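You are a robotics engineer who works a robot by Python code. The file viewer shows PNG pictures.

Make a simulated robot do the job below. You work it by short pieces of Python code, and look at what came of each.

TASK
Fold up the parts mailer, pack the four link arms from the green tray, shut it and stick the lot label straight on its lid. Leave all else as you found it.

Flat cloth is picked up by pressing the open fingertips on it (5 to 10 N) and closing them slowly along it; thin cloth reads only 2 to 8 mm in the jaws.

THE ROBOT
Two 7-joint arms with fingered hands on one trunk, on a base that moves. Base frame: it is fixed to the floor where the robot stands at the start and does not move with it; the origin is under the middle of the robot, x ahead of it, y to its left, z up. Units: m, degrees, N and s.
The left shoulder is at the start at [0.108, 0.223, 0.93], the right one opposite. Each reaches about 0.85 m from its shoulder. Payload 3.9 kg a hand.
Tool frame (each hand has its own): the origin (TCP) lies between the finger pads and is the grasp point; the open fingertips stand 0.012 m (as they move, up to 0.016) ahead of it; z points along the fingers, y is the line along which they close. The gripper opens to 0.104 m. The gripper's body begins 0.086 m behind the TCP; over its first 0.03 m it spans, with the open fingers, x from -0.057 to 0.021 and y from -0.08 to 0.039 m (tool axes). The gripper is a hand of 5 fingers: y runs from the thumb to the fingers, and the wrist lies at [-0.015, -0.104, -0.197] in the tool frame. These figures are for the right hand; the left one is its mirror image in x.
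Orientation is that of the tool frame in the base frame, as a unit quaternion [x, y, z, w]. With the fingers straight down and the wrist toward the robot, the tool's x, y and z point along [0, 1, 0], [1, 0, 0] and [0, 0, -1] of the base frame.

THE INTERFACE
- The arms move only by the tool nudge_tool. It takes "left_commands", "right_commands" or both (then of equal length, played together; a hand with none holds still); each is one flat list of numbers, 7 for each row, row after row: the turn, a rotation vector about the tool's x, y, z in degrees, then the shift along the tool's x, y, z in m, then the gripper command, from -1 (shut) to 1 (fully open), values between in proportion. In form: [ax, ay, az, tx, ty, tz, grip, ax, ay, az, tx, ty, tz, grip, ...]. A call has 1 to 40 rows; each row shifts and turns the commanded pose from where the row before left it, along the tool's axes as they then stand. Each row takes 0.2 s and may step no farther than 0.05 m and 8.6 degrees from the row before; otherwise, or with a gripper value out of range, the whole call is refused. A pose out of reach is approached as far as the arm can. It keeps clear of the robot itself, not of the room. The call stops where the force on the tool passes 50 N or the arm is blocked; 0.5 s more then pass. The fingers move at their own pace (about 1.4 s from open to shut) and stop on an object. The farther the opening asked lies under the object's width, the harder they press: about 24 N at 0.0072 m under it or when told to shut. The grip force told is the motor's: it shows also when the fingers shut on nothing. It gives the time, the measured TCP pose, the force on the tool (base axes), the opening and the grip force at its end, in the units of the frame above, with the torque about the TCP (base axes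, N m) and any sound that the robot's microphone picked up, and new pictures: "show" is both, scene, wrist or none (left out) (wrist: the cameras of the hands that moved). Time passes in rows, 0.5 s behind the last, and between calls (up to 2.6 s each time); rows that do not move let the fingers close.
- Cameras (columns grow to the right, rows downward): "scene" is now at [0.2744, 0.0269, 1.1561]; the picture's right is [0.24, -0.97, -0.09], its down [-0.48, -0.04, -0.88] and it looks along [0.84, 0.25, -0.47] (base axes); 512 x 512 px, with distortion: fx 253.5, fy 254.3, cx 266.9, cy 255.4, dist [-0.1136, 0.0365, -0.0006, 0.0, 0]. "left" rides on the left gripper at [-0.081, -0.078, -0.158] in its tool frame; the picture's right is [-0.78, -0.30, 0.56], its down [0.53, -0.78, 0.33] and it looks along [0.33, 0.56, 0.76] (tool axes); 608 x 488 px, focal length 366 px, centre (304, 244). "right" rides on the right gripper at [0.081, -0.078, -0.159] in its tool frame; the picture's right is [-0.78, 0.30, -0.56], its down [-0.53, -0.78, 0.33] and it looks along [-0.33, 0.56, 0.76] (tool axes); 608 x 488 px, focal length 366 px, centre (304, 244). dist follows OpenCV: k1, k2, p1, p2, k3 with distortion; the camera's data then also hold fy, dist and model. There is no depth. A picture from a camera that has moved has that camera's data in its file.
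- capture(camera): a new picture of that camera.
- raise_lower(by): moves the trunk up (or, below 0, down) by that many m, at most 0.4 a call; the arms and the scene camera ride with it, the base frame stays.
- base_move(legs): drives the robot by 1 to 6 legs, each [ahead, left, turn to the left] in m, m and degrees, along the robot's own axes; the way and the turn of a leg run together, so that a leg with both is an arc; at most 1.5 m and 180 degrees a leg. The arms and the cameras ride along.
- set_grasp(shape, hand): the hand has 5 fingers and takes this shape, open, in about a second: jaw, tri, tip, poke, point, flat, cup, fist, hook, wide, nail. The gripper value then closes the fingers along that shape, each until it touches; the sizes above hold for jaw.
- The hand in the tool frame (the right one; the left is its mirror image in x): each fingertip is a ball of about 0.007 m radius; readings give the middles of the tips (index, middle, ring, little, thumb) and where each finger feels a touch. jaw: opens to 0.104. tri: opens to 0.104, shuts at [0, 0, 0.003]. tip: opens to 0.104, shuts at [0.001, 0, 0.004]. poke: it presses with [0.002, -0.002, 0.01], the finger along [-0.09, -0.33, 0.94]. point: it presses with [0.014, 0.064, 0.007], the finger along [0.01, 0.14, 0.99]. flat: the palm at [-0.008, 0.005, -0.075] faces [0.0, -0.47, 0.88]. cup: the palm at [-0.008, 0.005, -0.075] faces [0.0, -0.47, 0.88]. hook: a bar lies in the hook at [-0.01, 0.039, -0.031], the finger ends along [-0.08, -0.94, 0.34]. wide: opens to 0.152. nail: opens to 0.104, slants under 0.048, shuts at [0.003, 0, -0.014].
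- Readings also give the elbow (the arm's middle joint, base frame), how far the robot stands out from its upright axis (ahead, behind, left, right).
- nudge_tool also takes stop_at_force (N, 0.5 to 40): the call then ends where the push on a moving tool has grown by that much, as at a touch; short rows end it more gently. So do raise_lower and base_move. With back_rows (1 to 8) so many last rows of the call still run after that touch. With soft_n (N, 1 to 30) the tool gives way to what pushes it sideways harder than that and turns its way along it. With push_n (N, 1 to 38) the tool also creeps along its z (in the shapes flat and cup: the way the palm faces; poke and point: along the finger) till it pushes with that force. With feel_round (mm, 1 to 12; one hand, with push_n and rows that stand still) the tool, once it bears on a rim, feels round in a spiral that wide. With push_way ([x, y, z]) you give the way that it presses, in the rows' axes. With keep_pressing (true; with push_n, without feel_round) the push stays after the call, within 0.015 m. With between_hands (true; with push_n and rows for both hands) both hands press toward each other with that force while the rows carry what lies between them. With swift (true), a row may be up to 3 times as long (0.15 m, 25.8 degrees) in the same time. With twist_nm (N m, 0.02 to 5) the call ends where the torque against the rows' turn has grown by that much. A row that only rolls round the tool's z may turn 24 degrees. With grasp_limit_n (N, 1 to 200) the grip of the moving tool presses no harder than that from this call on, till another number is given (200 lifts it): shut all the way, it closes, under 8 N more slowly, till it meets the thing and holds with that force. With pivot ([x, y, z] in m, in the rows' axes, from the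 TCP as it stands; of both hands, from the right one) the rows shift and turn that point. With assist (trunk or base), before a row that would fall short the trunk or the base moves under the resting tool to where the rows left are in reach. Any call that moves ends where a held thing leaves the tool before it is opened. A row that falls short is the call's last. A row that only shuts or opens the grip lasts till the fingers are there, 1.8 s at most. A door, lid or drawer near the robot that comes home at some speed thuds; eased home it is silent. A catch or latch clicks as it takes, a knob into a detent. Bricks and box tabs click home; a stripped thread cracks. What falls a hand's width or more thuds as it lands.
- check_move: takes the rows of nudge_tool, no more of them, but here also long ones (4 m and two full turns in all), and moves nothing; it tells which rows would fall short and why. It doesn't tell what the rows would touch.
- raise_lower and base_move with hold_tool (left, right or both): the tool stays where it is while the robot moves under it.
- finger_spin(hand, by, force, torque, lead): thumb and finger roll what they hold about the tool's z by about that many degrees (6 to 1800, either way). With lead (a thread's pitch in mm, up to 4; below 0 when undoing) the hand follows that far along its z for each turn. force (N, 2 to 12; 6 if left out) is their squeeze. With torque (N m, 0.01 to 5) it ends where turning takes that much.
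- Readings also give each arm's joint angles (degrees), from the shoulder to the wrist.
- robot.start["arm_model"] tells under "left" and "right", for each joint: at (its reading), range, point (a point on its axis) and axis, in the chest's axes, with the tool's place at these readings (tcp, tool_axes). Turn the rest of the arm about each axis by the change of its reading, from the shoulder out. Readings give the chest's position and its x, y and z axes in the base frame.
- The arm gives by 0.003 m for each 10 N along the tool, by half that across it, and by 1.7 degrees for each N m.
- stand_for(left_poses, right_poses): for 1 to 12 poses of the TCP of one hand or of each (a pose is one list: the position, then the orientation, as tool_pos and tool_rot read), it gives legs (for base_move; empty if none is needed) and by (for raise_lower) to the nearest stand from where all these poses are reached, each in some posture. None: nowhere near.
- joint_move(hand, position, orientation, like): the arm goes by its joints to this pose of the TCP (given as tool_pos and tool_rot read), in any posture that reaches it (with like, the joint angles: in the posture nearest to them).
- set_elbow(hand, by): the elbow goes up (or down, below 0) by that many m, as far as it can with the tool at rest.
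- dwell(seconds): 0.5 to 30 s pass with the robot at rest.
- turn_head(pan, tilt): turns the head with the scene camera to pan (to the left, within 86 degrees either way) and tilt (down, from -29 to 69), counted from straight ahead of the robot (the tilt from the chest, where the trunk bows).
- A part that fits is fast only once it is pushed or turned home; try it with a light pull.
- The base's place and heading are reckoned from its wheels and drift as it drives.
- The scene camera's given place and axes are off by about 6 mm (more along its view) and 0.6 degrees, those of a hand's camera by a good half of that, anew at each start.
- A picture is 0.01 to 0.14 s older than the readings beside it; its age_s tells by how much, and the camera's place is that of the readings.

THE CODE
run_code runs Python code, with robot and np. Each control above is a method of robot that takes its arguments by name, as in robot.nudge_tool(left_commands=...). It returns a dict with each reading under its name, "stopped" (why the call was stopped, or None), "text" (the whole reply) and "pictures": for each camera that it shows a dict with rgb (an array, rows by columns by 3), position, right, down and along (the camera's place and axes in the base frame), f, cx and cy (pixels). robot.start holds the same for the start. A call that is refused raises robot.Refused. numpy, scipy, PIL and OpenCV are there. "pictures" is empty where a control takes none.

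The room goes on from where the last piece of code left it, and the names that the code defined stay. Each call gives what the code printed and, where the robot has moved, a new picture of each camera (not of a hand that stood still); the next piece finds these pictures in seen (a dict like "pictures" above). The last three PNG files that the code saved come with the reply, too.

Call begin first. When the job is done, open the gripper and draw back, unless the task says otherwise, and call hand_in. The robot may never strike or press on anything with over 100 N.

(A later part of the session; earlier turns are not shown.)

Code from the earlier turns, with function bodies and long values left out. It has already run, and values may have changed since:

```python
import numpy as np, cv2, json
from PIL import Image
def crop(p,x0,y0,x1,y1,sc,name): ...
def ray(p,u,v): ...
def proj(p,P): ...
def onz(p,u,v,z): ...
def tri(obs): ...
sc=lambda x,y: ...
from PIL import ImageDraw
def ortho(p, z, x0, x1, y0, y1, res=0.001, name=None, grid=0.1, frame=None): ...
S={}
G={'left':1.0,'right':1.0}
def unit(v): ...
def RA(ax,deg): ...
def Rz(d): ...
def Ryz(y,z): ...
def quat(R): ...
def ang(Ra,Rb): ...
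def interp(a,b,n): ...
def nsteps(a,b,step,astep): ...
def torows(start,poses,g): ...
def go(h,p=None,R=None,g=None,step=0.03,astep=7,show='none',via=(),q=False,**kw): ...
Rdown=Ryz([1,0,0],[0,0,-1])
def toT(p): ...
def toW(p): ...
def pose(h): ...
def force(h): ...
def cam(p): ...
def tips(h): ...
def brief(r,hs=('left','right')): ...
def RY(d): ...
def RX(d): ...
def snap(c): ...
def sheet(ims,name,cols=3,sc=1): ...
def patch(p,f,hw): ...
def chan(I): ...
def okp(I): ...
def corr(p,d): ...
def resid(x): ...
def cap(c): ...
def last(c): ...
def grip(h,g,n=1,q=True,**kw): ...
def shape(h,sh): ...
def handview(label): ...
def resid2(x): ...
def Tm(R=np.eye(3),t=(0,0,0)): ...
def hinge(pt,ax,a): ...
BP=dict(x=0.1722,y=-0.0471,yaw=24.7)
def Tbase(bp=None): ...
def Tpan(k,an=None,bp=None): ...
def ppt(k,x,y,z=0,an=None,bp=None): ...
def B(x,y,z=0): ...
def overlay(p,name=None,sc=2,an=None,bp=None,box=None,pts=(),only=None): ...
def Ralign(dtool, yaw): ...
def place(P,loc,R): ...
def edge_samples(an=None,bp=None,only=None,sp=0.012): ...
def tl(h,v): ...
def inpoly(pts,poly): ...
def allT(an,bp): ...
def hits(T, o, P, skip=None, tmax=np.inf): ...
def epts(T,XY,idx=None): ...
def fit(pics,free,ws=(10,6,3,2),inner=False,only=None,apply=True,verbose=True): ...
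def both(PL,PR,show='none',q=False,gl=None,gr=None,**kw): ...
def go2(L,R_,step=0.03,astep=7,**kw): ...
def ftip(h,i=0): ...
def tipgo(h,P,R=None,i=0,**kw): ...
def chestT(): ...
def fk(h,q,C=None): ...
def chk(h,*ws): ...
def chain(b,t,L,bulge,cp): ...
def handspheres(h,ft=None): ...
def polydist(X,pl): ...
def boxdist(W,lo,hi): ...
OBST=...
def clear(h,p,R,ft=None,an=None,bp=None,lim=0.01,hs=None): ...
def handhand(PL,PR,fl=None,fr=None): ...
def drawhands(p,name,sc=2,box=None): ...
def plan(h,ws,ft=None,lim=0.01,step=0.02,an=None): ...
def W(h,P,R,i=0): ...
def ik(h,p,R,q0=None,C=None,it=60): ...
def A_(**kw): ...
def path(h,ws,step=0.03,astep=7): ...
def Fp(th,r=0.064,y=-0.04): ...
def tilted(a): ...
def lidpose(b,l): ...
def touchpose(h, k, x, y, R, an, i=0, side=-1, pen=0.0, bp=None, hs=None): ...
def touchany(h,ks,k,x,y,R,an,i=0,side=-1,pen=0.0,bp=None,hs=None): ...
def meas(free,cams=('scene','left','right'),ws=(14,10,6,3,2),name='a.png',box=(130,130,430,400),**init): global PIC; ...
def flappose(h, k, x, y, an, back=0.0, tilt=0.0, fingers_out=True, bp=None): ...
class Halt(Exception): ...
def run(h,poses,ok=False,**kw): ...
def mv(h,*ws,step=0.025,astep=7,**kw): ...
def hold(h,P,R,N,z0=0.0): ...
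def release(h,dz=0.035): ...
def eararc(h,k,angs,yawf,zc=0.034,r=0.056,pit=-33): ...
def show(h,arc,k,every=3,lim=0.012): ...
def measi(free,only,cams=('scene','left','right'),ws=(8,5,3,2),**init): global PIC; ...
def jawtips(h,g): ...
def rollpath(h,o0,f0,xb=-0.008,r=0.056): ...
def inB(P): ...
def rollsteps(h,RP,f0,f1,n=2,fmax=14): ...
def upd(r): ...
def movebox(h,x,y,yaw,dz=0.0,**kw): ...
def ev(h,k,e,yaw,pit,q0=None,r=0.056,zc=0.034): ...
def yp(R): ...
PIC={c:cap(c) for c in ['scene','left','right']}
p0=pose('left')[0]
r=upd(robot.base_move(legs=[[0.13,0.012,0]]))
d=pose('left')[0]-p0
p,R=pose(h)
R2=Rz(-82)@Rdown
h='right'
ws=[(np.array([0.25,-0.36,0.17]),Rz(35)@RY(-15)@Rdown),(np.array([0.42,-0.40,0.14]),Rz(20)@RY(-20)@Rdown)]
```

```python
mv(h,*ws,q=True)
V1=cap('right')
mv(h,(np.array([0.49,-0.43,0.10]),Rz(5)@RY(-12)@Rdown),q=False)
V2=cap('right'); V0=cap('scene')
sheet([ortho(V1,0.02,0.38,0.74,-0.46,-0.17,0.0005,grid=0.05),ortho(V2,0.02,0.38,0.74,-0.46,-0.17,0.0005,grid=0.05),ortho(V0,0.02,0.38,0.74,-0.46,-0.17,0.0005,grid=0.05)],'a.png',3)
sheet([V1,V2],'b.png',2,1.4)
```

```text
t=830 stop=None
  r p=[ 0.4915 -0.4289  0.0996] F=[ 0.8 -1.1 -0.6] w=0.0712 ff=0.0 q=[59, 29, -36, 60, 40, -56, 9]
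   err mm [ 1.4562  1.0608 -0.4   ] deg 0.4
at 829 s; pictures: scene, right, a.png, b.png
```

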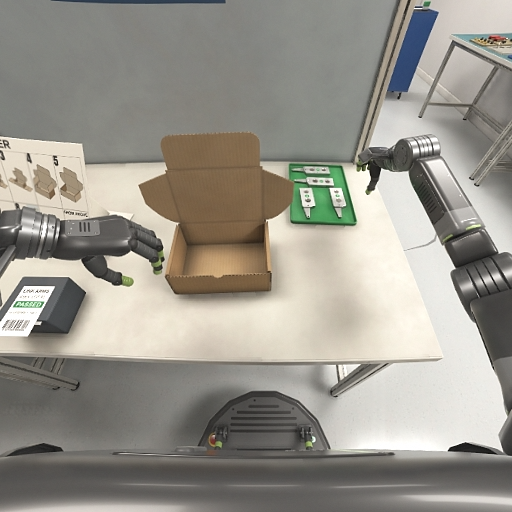

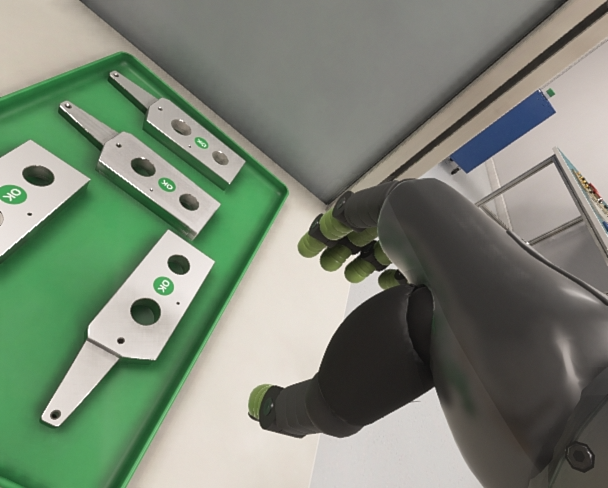

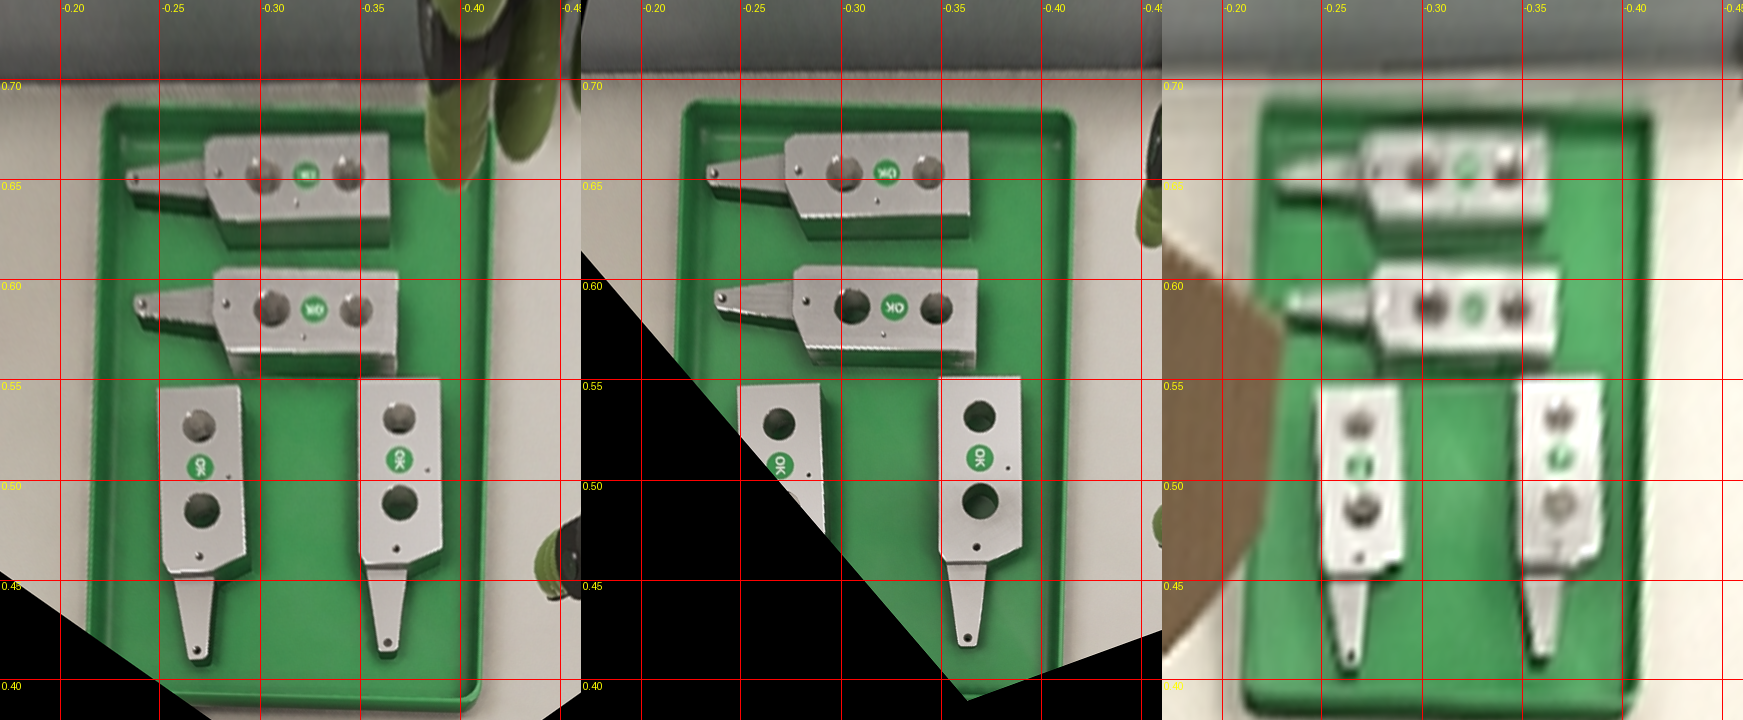

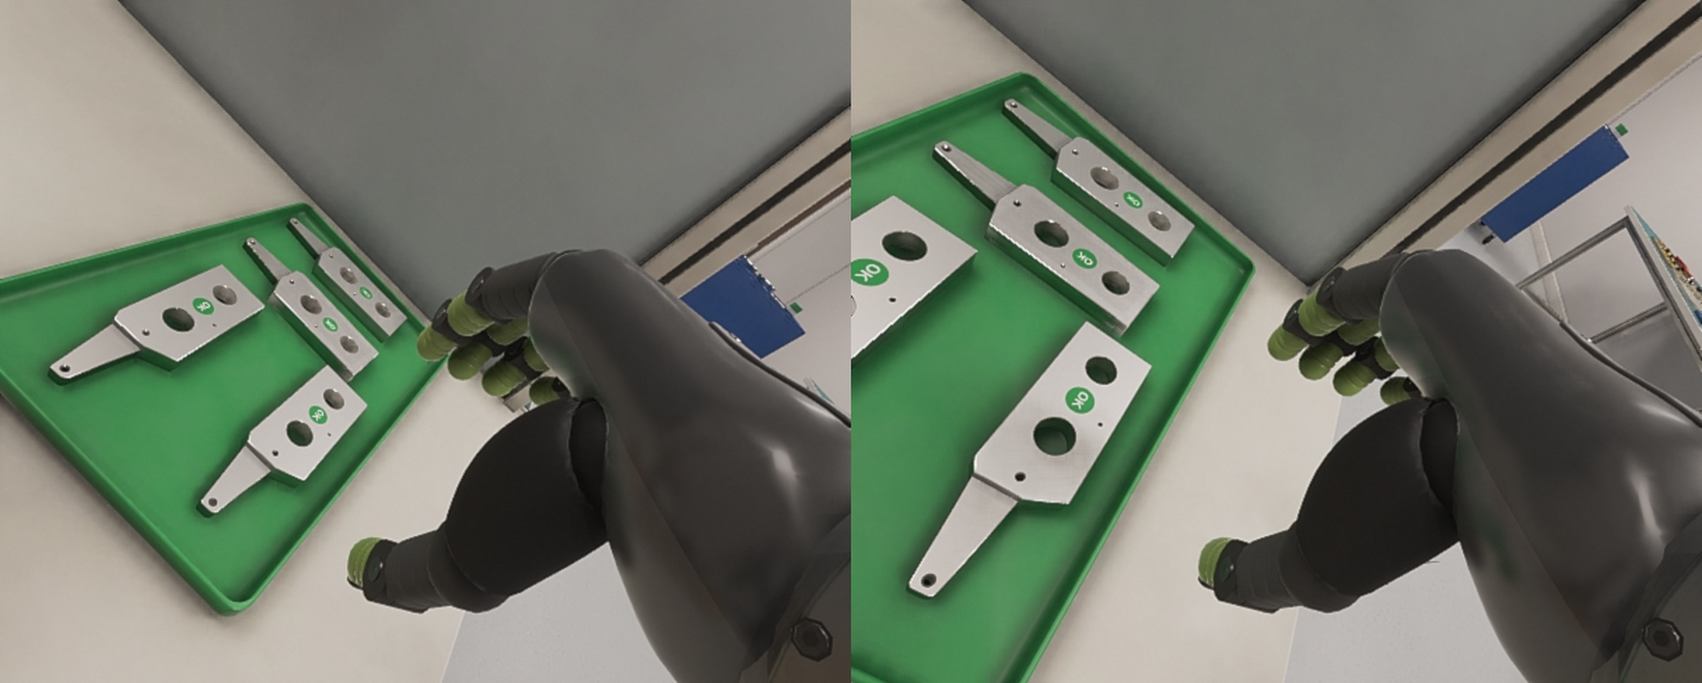

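```python
OBST['wall']=([0.72,-0.53,0],[0.8,0.9,0.6])
h='left'
PK=pose(h)
w=(np.array([0.03,0.17,0.17]),Rz(-118)@RY(-5)@Rdown)
plan(h,[w],lim=0.04); chk(h,w)
mv(h,w,q=True)
p=cap('left')
# side view: plane y = robot centre
def side(p,y,x0,x1,z0,z1,res,name):
    fr=(np.array([0,y,0.]),np.array([[0,-1,0],[0,0,1],[1,0,0.]]))
    return ortho(p,0,z0,z1,-x1,-x0,res,name,grid=0.1,frame=fr)
side(p,-0.09,-0.6,0.1,-0.8,0.4,0.0015,'a.png')
```

```text
[0.03 0.17 0.17] [ 32  80 -25 117 128 -96 -81] e0.000 {} ('lit1', 'cam', 533)
every row is in reach
at 832 s; pictures: scene, left, a.png
```

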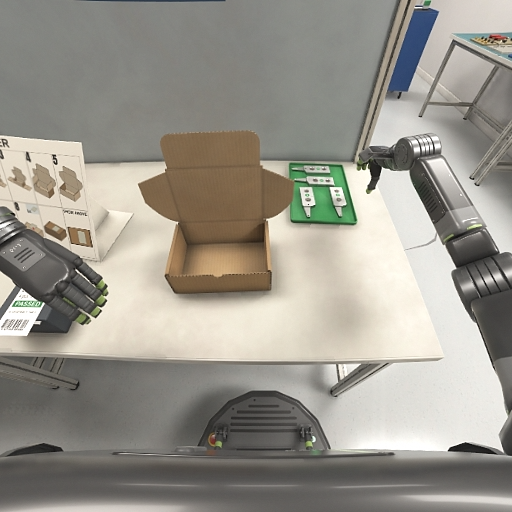

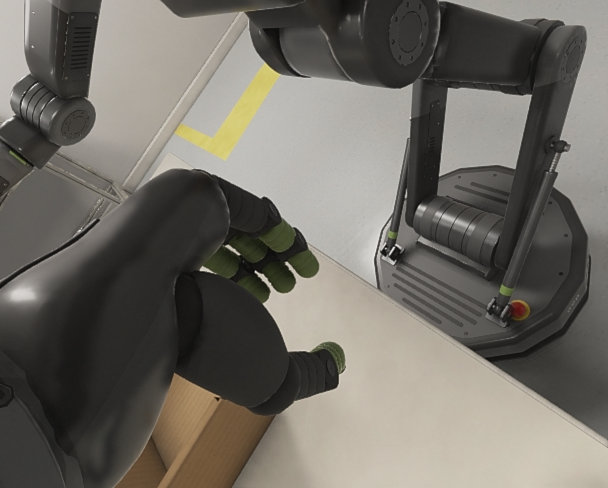

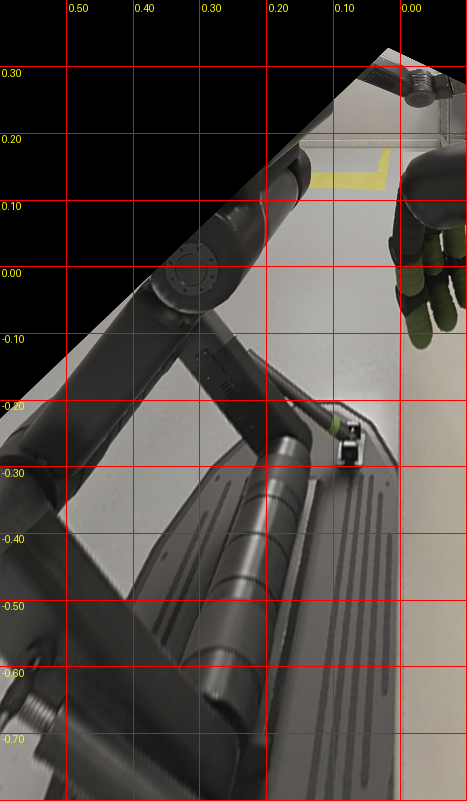

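```python
mv('left',(np.array([0.07,0.14,0.18]),Rz(-80)@RY(-5)@Rdown),q=True)
r=upd(robot.base_move(legs=[[0.09,0.0,0]],hold_tool='right')); brief(r)
print(chestT()[:3,3],toT(S['left_elbow']),toT(S['right_elbow']))
meas(['x','y','yaw','B','F','lid','dR'],box=(60,120,460,420))
print(clear('left',*pose('left'),lim=0.06))
V3=cap('right')
sheet([ortho(V3,0.02,0.38,0.74,-0.46,-0.17,0.0005,grid=0.05),ortho(PIC['scene'],0.02,0.38,0.74,-0.46,-0.17,0.0005,grid=0.05)],'b.png',2)
```

```text
t=836 stop=None
  l p=[0.1596 0.1383 0.1806] F=[ 1.  -0.9 -0.6] w=0.0383 ff=0.0 q=[31, 93, -28, 126, 126, -63, -54]
  r p=[ 0.4935 -0.4279  0.1002] F=[-0.2  1.3  0.3] w=0.0712 ff=0.1 q=[46, 41, -33, 89, 38, -63, 22]
[-0.151  -0.1382  0.3509] [-0.109   0.4114  0.3639] [ 0.0818 -0.5678  0.1849]
fit {'x': 0.2394, 'y': -0.0323, 'yaw': 3.6, 'B': 84.8, 'F': 87.8, 'lid': 0.2, 'dR': 11.5} n 431 med 0.3
{}
at 836 s; pictures: scene, left, a.png, b.png
```

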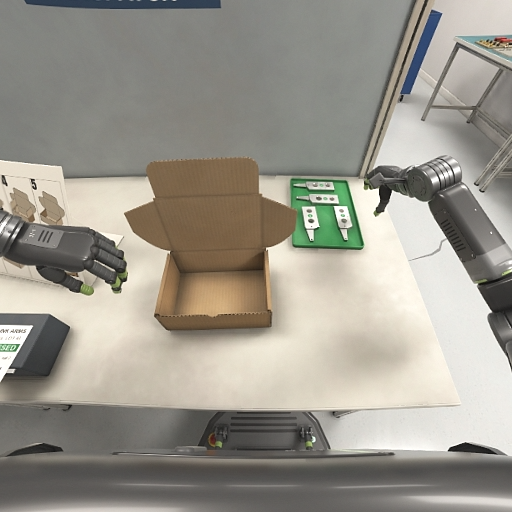

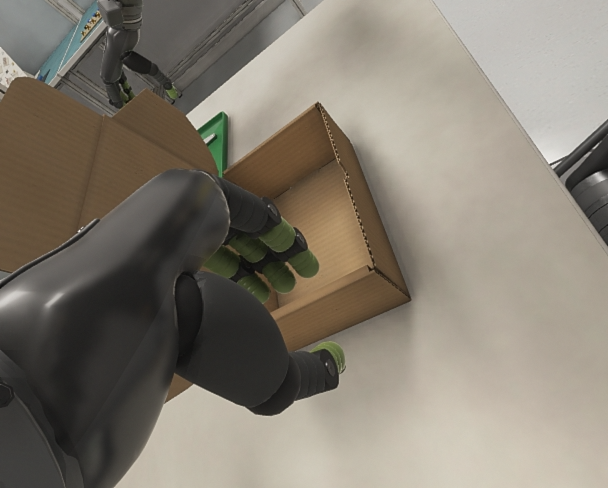

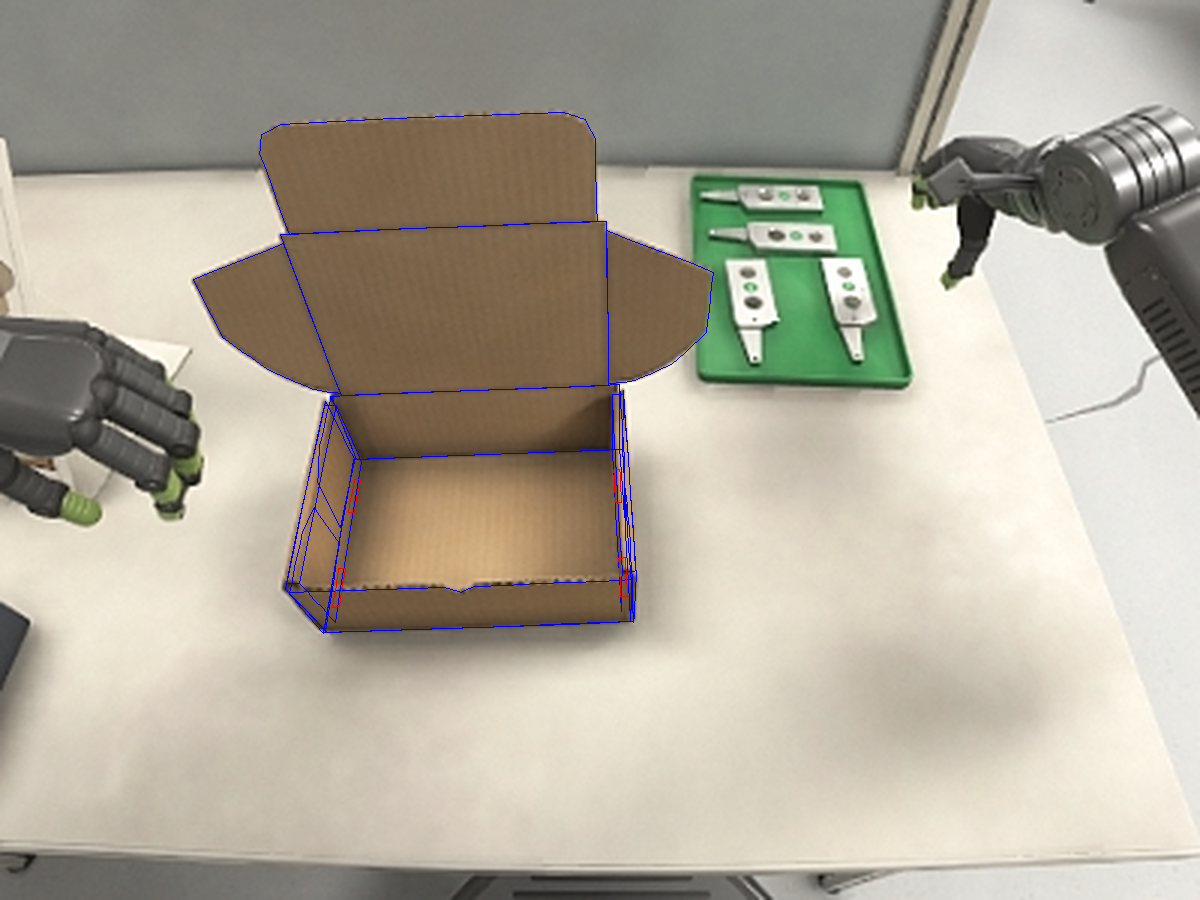

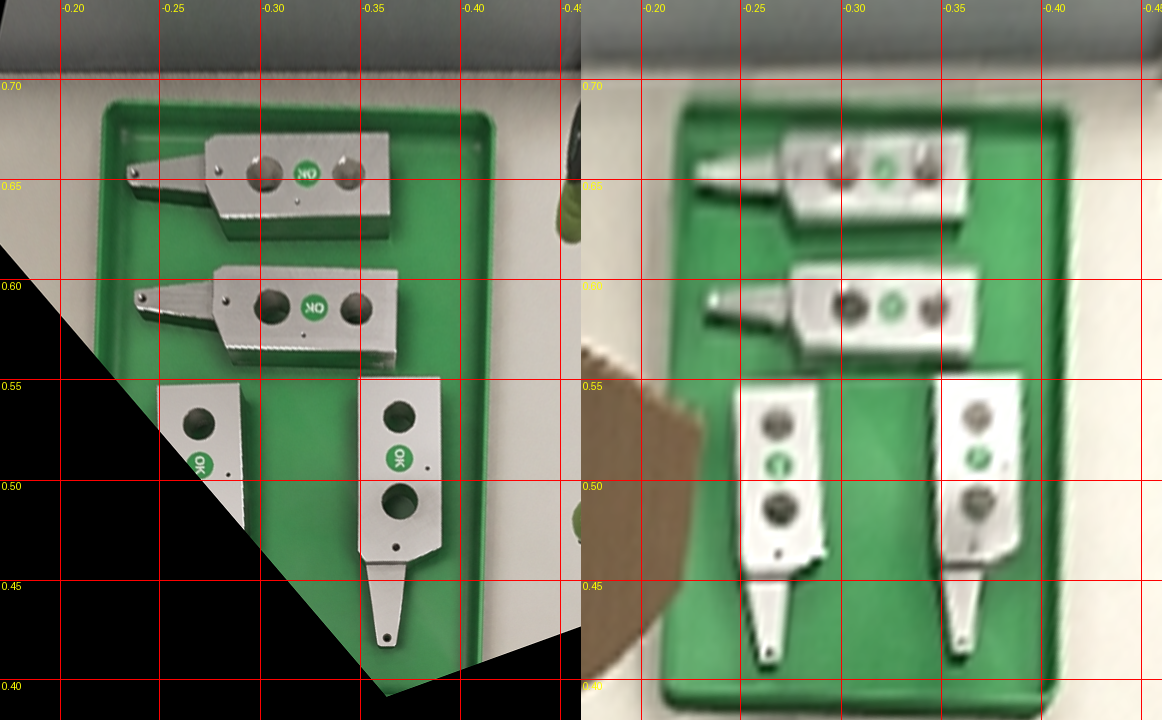

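```python
h='right'
def gpose(c,yaw,tilt=12,z=0.0155,du=-0.008,pit=0,dv=0.0):
    Rp=Rz(yaw); return (np.array([c[0],c[1],z])+Rp@[du,dv,0], Rp@RY(-tilt)@Rz(90)@RY(pit)@Rdown)
def bpose(yb,layer=0,tilt=12,du=-0.008,pit=0,xb=0.0225):
    c=B(xb,yb); return gpose(c,BP['yaw'],tilt,0.0155+0.017*layer,du,pit)
ft=jawtips(h,0.115); print(ft)
wA=gpose((0.5005,-0.2708),1.5)
print((wA[0]+ft@wA[1].T).round(4))
print(ik(h,*wA)[:3])
for yb in (0.04,0.035,-0.035,-0.04):
    w=bpose(yb); c=clear(h,*w,jawtips(h,0.0),lim=0.025); print(yb,ik(h,*w)[0].round(),c)
ws=[(wA[0]+[0,0,0.06],wA[1]),wA]
plan(h,ws,ft,lim=0.03); chk(h,*ws)
```

```text
[[ 0.0052  0.0361  0.0042]
 [-0.011   0.036   0.004 ]
 [-0.0266  0.0377 -0.0003]
 [-0.0434  0.0381 -0.0129]
 [-0.0003 -0.0371  0.0028]]
[[ 0.4873 -0.235   0.0103]
 [ 0.5031 -0.2348  0.0139]
 [ 0.5175 -0.2327  0.0213]
 [ 0.5312 -0.2318  0.0372]
 [ 0.4943 -0.308   0.0128]]
(array([ 63.737 ,  19.6284, -50.693 ,  45.9977,  85.737 , -71.8691, -83.0453]), np.float64(7.992022979629795e-06), np.float64(0.0008357334038666982))
0.04 [ 51.   7. -69.  95.  52. -66. -22.] {'base': ('ind3', 0), 'B': ('lit3', 18), 'eFL': ('ind1', 17), 'eBL': ('mid1', 14), 'oL': ('mid1', 16), 'sL': ('lit1', 17), 'iL': ('mid1', 5), 'table': ('ind3', 3)}
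0.035 [ 51.   8. -69.  96.  52. -67. -22.] {'base': ('ind3', 0), 'B': ('lit3', 18), 'eFL': ('ind1', 22), 'eBL': ('mid1', 19), 'oL': ('mid1', 21), 'sL': ('lit1', 21), 'iL': ('mid1', 10), 'table': ('ind3', 3)}
-0.035 [ 49.  19. -65. 104.  56. -67. -26.] {'base': ('ind3', 0), 'B': ('lit3', 18), 'eFR': ('th1', 24), 'dR': ('wrist', 22), 'sR': ('th1', 23), 'iR': ('th1', 16), 'table': ('ind3', 3)}
-0.04 [ 48.  20. -65. 105.  57. -67. -26.] {'base': ('ind3', 0), 'B': ('lit3', 18), 'eFR': ('th1', 19), 'eBR': ('th2', 21), 'dR': ('wrist', 21), 'oR': ('th1', 22), 'sR': ('th1', 18), 'iR': ('th1', 11), 'table': ('ind3', 3)}
[ 0.493 -0.271  0.076] [ 67  21 -48  52  84 -78 -77] e0.000 {} ('lit2', 'ind1', 421)
[ 0.493 -0.271  0.016] [ 63  19 -48  46  83 -73 -83] e0.000 {'tray': ('th3', -21), 'table': ('ind3', 3)} ('lit2', 'palm', 436)
every row is in reach
at 836 s; pictures: scene
```

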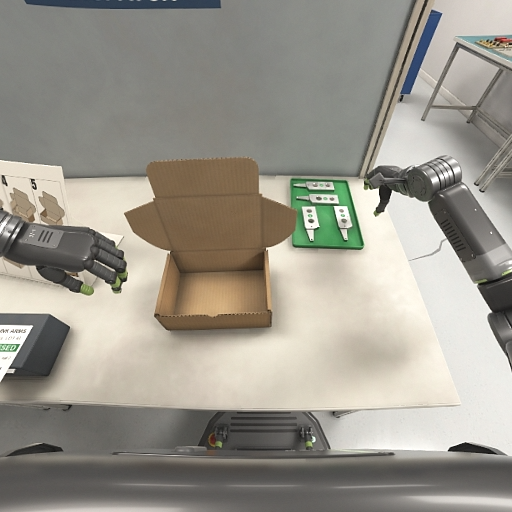

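```python
grip(h,0.05,2)
wA=gpose((0.5005,-0.2708),1.5,tilt=8,z=0.0165)
ws=[(np.array([0.48,-0.36,0.11]),Rz(50)@RY(-8)@Rdown),(wA[0]+[0,0,0.06],wA[1]),(wA[0]+[0,0,0.025],wA[1])]
chk(h,*ws)
mv(h,*ws,q=True); go(h,*ws[-1])
def lookpart(x0=0.40,x1=0.70,y0=-0.44,y1=-0.2,name='a.png'):
    p=cap('right'); I=ortho(p,0.02,x0,x1,y0,y1,0.0004,grid=0.05); d=ImageDraw.Draw(I)
    for t in tips('right'):
        u,v=(y1-t[1])/0.0004,(x1-t[0])/0.0004; r_=0.007/0.0004; d.ellipse([u-r_,v-r_,u+r_,v+r_],outline=(255,0,255))
    I.save(name); return p
lookpart(); print(tips(h).round(4))
```

```text
every row is in reach
t=842 stop=None
  r p=[ 0.4913 -0.2714  0.0429] F=[0.7 0.3 0.8] w=0.0540 ff=0.0 q=[66, 17, -44, 42, 81, -80, -82]
   err mm [-1.2271 -0.4166  1.4   ] deg 0.3
[[ 0.485  -0.2373  0.0381]
 [ 0.5021 -0.2364  0.0397]
 [ 0.5162 -0.236   0.0465]
 [ 0.531  -0.2336  0.0604]
 [ 0.4927 -0.3057  0.0399]]
at 842 s; pictures: scene, right, a.png
```

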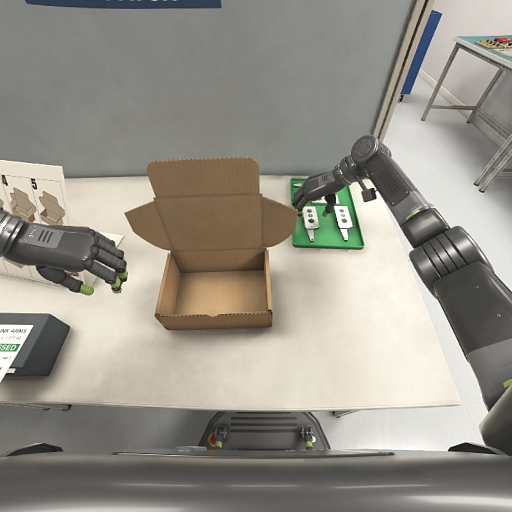

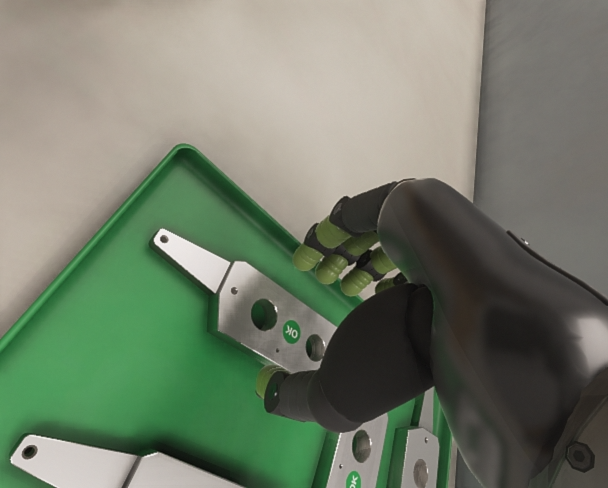

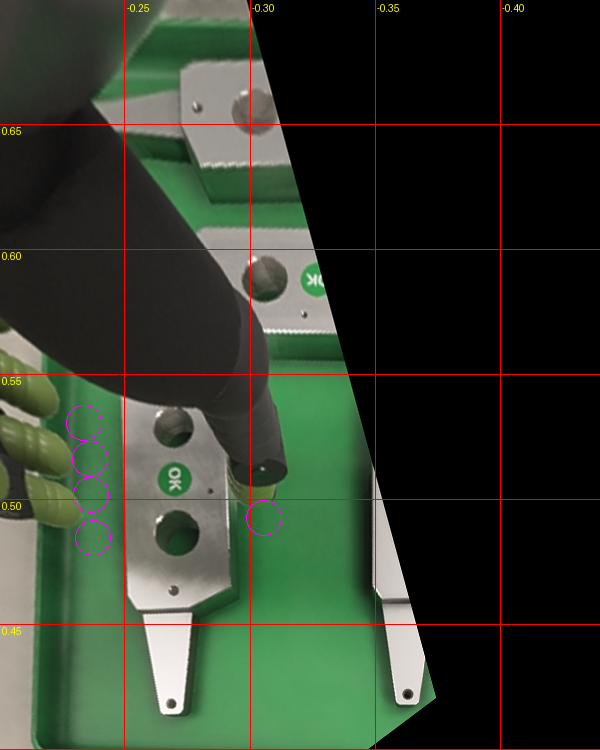

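```python
r=go(h,wA[0]+[0.001,0,-0.0005],wA[1],step=0.004,stop_at_force=4)
print(tips(h).round(4))
grip(h,-0.15,3); r=grip(h,-0.5,4,q=False)
print(tips(h).round(4))
p,R=pose(h)
mv(h,(p+[0,0,0.012],R),step=0.003,q=True)
r=grip(h,G[h],3,q=False)
lookpart();
```

```text
t=844 stop=None
  r p=[ 0.496  -0.2719  0.0168] F=[0.  0.  2.2] w=0.0540 ff=0.0 q=[66, 15, -44, 37, 80, -78, -86]
  | right_touch: [[0.01, 0.0357, 0.0123], -, -, -, -]
   err mm [ 2.4706 -0.9375  0.8   ] deg 0.2
[[ 0.4897 -0.2378  0.0117]
 [ 0.5068 -0.237   0.0133]
 [ 0.5209 -0.2365  0.0201]
 [ 0.5357 -0.234   0.0339]
 [ 0.4974 -0.3062  0.014 ]]
t=847 stop=None
  r p=[ 0.4959 -0.2716  0.0173] F=[-0.3  0.9  2.7] w=0.0329 ff=24.3 q=[65, 15, -44, 37, 80, -78, -86]
  | left_mean force: [-0.13, -0.26, 0.28]
  | right_mean force: [0.1, 0.59, 2.96]
  | right_touch: [[0.0059, 0.021, 0.0038], [-0.0111, 0.0192, 0.0039], [-0.0264, 0.0207, 0.0062], -, [0.0011, -0.0215, 0.0031]]
[[ 0.4893 -0.2467  0.0124]
 [ 0.5066 -0.2476  0.0159]
 [ 0.5229 -0.2501  0.0207]
 [ 0.5366 -0.2487  0.0351]
 [ 0.4956 -0.2972  0.0143]]
t=849 stop=None
  r p=[ 0.4958 -0.2716  0.0254] F=[ 0.1  0.2 -0.7] w=0.0328 ff=22.2 q=[66, 15, -44, 38, 80, -79, -84]
  | left_mean force: [-0.02, -0.25, 0.18]
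  | right_mean force: [-0.08, 0.09, -1.1]
  | right_touch: [[0.0062, 0.0213, 0.004], [-0.0106, 0.0205, 0.0047], [-0.0298, 0.0202, 0.0066], -, [0.0003, -0.0212, 0.0025]]
at 849 s; pictures: scene, right, a.png
```

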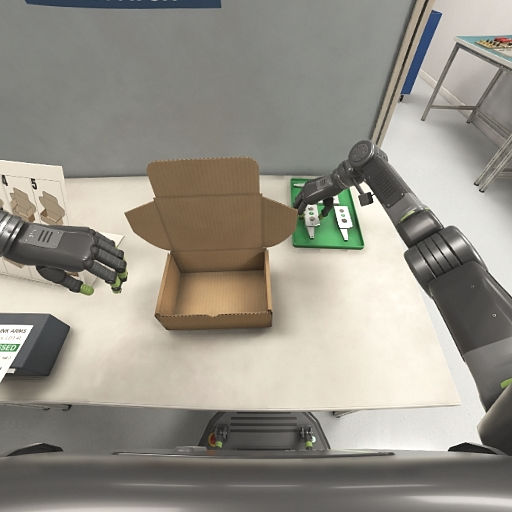

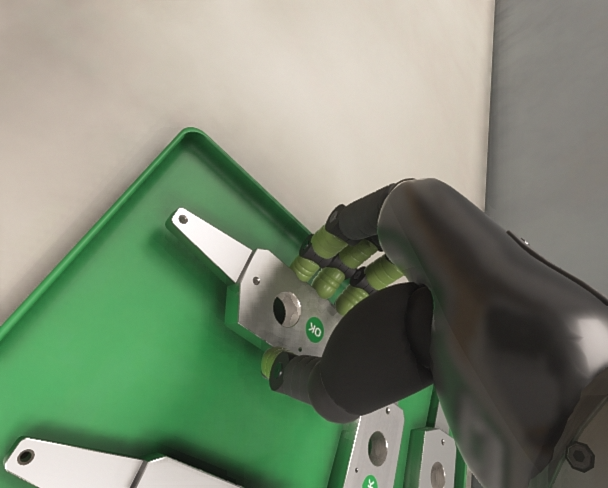

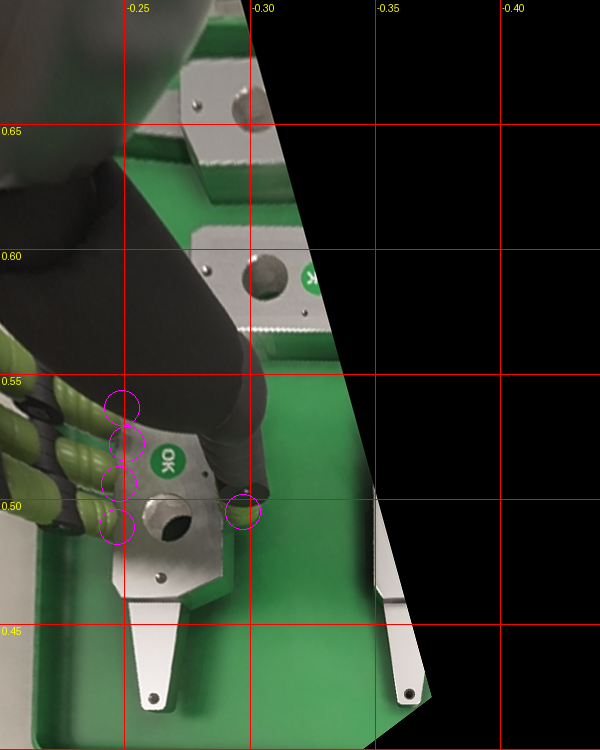

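```python
BODY=np.array([(0.0465,0.021,0),(0.0465,-0.021,0),(-0.038,-0.021,0),(-0.0465,-0.003,0),(-0.0465,0.017,0),(-0.041,0.021,0)])
TAIL=np.array([(-0.0465,0.0175,-0.003),(-0.0465,-0.002,-0.003),(-0.088,0.0015,-0.003),(-0.088,0.011,-0.003)])
HOLES=np.array([(0.0265,0.0,0),(0.0055,0,0),(-0.016,0,0),(-0.039,0.0018,0),(0.0005,-0.0137,0),(-0.0845,0.0063,-0.003)])
def partT(c,yaw,z=0.02): return Tm(Rz(yaw),(c[0],c[1],z))
def handT(h): p,R=pose(h); return Tm(R,p)
def drawpart(I,p,T,sc,o=(0,0),col=(255,0,0)):
    d=ImageDraw.Draw(I)
    for poly in (BODY,TAIL):
        Q=np.vstack([poly,poly[:1]])@T[:3,:3].T+T[:3,3]
        uv=(proj(p,Q)+0.5-o)*sc; d.line([tuple(x) for x in uv],fill=col)
    for u,v in (proj(p,HOLES@T[:3,:3].T+T[:3,3])+0.5-o)*sc: d.ellipse([u-2,v-2,u+2,v+2],outline=col)
    return I
INH=np.linalg.inv(Tm(pose(h)[1],(0.4959,-0.2716,0.0173)))@partT((0.501,-0.2708),1.5)
p,R=pose(h); wB=bpose(0.033,tilt=8,du=-0.005)
ws=[(p+[0,0,0.07],R),(np.array([0.40,-0.32,0.13]),R),(np.array([0.25,-0.30,0.135]),R),(np.array([0.215,-0.20,0.135]),R),(np.array([0.225,-0.04,0.135]),wB[1])]
plan(h,ws,lim=0.04); chk(h,*ws)
pp=cap('right'); I=Image.fromarray(pp['rgb']).crop((140,170,420,410)).resize((1120,960),Image.LANCZOS); drawpart(I,pp,handT(h)@INH,4,np.array([140,170])).save('a.png')
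```

```text
[ 0.496 -0.272  0.095] [ 71  17 -43  43  81 -84 -78] e0.000 {'table': ('ind3', 31), 'tray': ('ind3', 1)} ('lit2', 'ind1', 426)
[ 0.4  -0.32  0.13] [ 59  35 -38  81  86 -90 -61] e0.000 {} ('ring1', 'ind1', 410)
[ 0.25  -0.3    0.135] [ 43  49 -32 119  89 -85 -40] e0.000 {} ('mid1', 'ind1', 343)
[ 0.215 -0.2    0.135] [ 48  36 -42 126  76 -86 -22] e0.000 {} ('mid1', 'ind1', 241)
[ 0.225 -0.04   0.135] [ 56  10 -56 110  63 -85 -14] e0.000 {'oR': ('ind3', 38), 'sR': ('ind3', 37), 'iR': ('ind3', 38)} ('ring2', 'ind1', 90)
every row is in reach
at 849 s; pictures: scene, a.png
```

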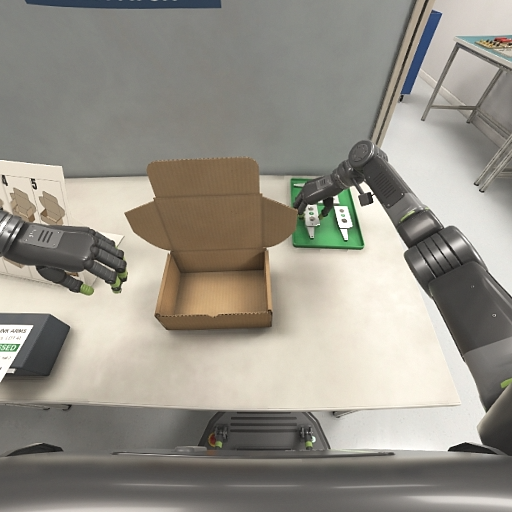

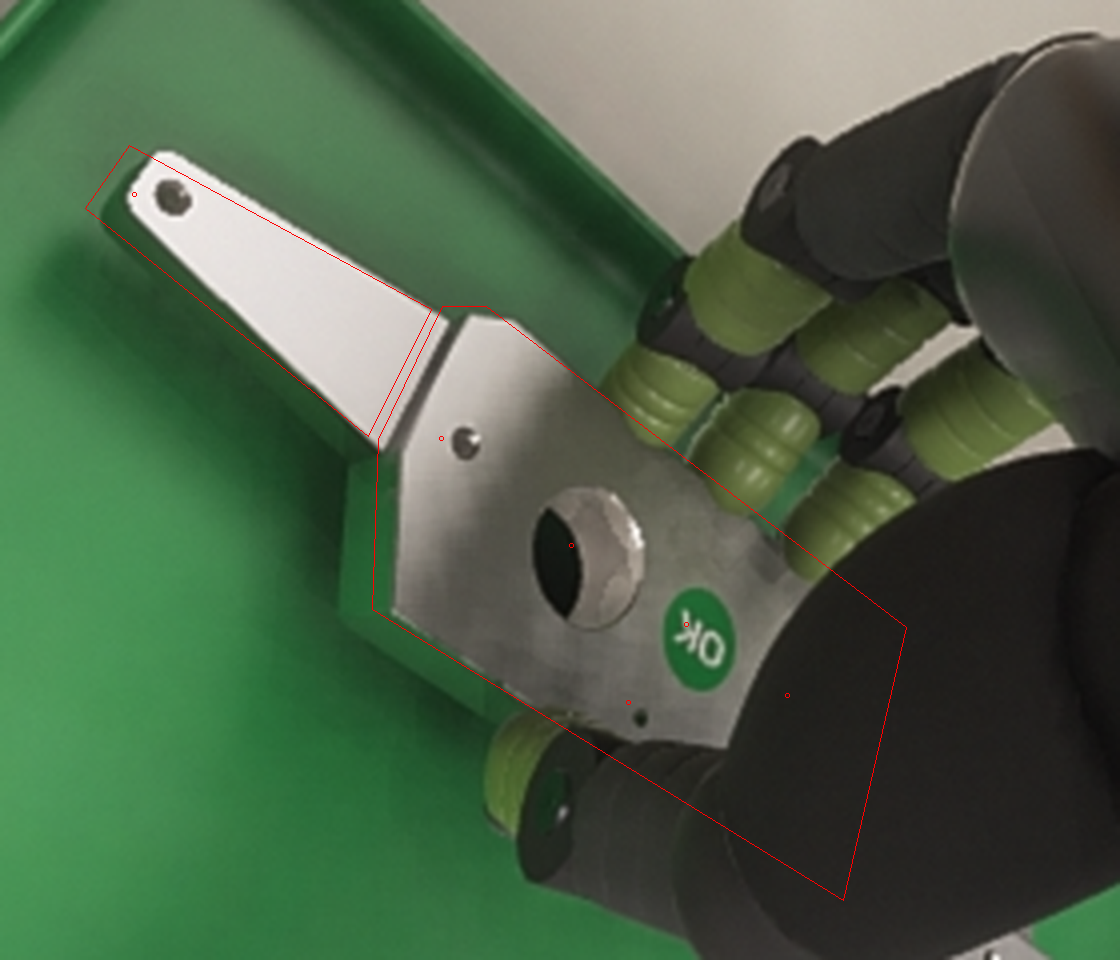

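```python
INH=INH@Tm(np.eye(3),(0.0025,0,0))
def handfor(xb,yb,ztop,dyaw=0):
    c=B(xb,yb); T=partT(c,BP['yaw']+dyaw,ztop)@np.linalg.inv(INH); return (T[:3,3],T[:3,:3])
w=handfor(0.0225,0.033,0.115)
mv(h,*ws[:-1],w,step=0.03,q=True)
w=handfor(0.0235,0.033,0.075)
go(h,*w,step=0.006,stop_at_force=4)
def checkpart(name='a.png'):
    ims=[]
    for c,box in (('right',(60,100,460,460)),('left',(180,80,480,350)),('scene',(140,220,300,350))):
        pp=cap(c); sc_=640/(box[3]-box[1]); I=overlay(pp,None,sc_,box=box,only=['base','F','B','iL','iR']); drawpart(I,pp,handT('right')@INH,sc_,np.array(box[:2])); ims.append(I)
    sheet(ims,name,3,0.8)
checkpart()
```

```text
t=856 stop=None
  r p=[0.2526 0.0015 0.0719] F=[ 0.9  0.  -0.7] w=0.0329 ff=22.6 q=[54, 6, -62, 98, 59, -76, -20]
  | right_touch: [[0.0061, 0.0208, 0.0045], [-0.0106, 0.0192, 0.0045], [-0.0311, 0.0194, 0.0061], -, [-0.0001, -0.021, 0.0029]]
   err mm [-0.5888  0.5695 -0.4   ] deg 0.1
at 856 s; pictures: scene, right, a.png
```

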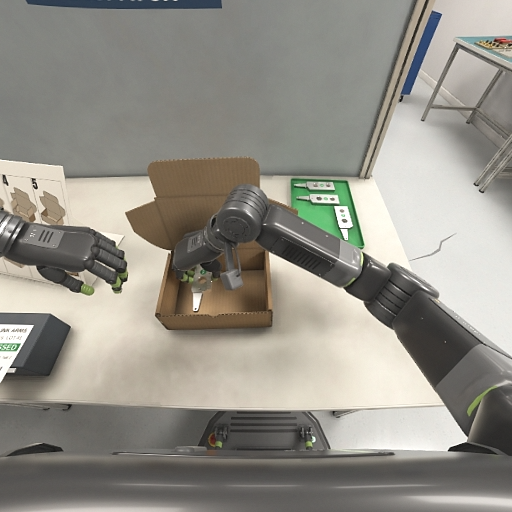

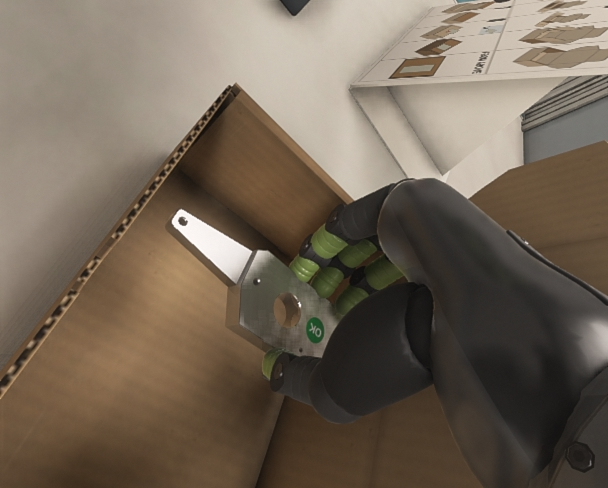

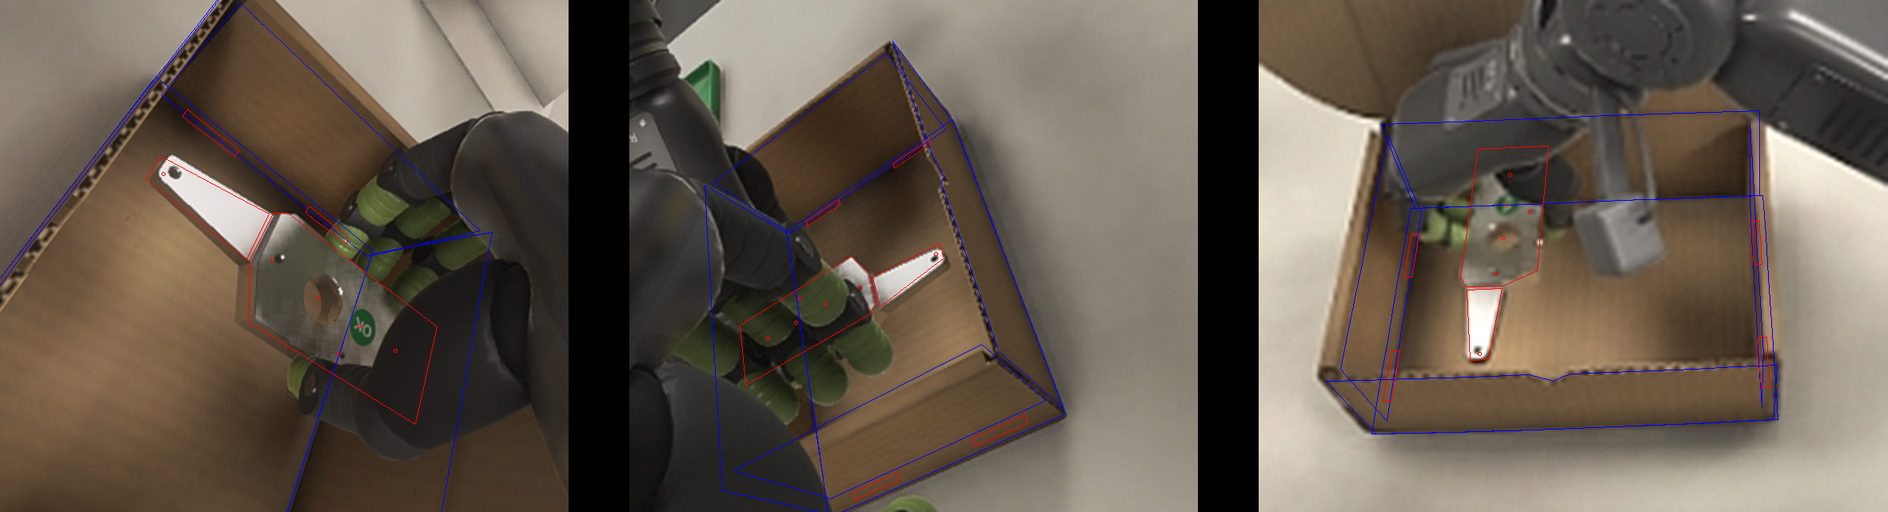

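```python
def setdown(xb,yb,ztop,gopen=0.0):
    w=handfor(xb,yb,ztop+0.012); r=go(h,*w,step=0.006,stop_at_force=4,q=True)
    if r['stopped']: brief(r,(h,)); raise Halt('early')
    w=handfor(xb,yb,ztop-0.006); r=go(h,*w,step=0.002,stop_at_force=3)
    T=handT(h)@INH; print('part top at',inB(T[:3,3]).round(4))
    return r
setdown(0.0235,0.033,0.020)
```

```text
>> stopped in row 10 (right hand) the force on the tool changed by as much as was asked; the commanded pose now lies on the row's line, as far along as the tool got
t=861 stop=stopped in row 10 (right hand): the force on the tool changed by as much as was asked; the commanded pose now lies on the row's line, as far along as the tool got
  r p=[0.2542 0.0031 0.0163] F=[-1.1 -0.5  0. ] w=0.0329 ff=22.5 q=[50, 7, -65, 94, 55, -70, -25]
  | right_touch: [[0.0066, 0.0214, 0.0038], [-0.0098, 0.0197, 0.004], [-0.0281, 0.0185, 0.006], -, [0.0024, -0.0223, 0.0026]]
  | stopped in row 10 (right hand): the force on the tool changed by as much as was asked; the commanded pose now lies on the row's line, as far along as the tool got
   err mm [0.9912 2.1675 5.    ] deg 0.5
part top at [[0.0246 0.0351 0.0161]]
at 861 s; pictures: scene, right
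```

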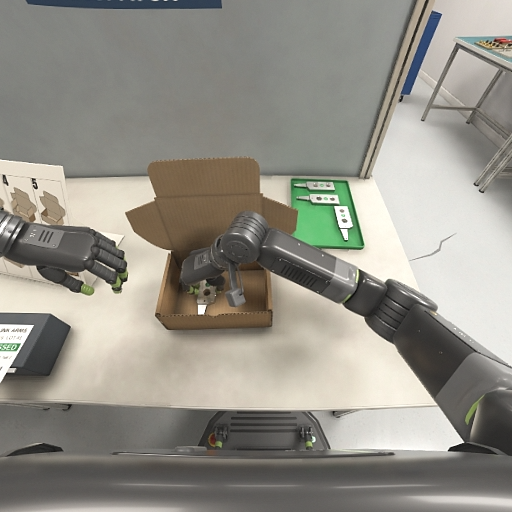

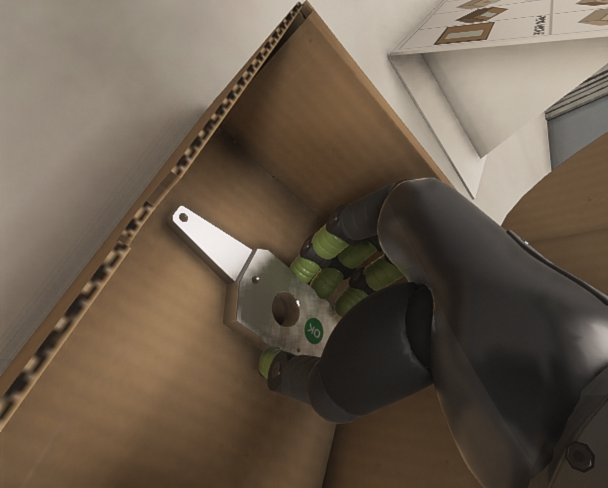

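```python
def liftout(g=-0.03):
    grip(h,g,4)
    p,R=pose(h)
    mv(h,(p+[0,0,0.03],R),step=0.006,q=True)
    mv(h,(np.array([p[0]-0.012,p[1],0.135]),R),step=0.02,q=True)
    return R
R=liftout()
pp=cap('right'); overlay(pp,'b.png',1.5,only=['base','F','B','iL','iR'])
wB=gpose((0.505,-0.3698),0.5,tilt=8,z=0.017,du=-0.007,dv=0.003)
ws=[(np.array([0.215,-0.20,0.135]),R),(np.array([0.25,-0.31,0.135]),wB[1]),(wB[0]+[-0.03,0,0.08],wB[1]),(wB[0]+[0,0,0.025],wB[1])]
plan(h,ws,lim=0.03); chk(h,*ws,wB)
mv(h,*ws,step=0.03,q=True); go(h,*ws[-1])
lookpart(); print(tips(h).round(4))
```

```text
[ 0.215 -0.2    0.135] [ 49  38 -44 125  79 -84 -25] e0.000 {} ('mid1', 'mid1', 237)
[ 0.25  -0.31   0.135] [ 43  53 -33 119  91 -82 -41] e0.000 {} ('mid1', 'ind1', 350)
[ 0.468 -0.367  0.097] [ 66  30 -41  53  86 -88 -80] e0.000 {} ('lit2', 'ind1', 485)
[ 0.498 -0.367  0.042] [ 69  21 -43  30  84 -84 -94] e0.000 {'tray': ('ind3', 1)} ('lit2', 'ind1', 512)
every row is in reach
t=871 stop=None
  r p=[ 0.4986 -0.3663  0.0432] F=[ 0.5 -0.3 -0.1] w=0.0499 ff=0.1 q=[68, 22, -41, 34, 83, -84, -93]
   err mm [0.5976 0.5552 1.2   ] deg 0.2
[[ 0.4927 -0.3346  0.0392]
 [ 0.5093 -0.3339  0.0411]
 [ 0.5258 -0.3323  0.0478]
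 [ 0.5378 -0.331   0.0611]
 [ 0.4985 -0.3996  0.0402]]
at 871 s; pictures: scene, right, b.png, a.png
```

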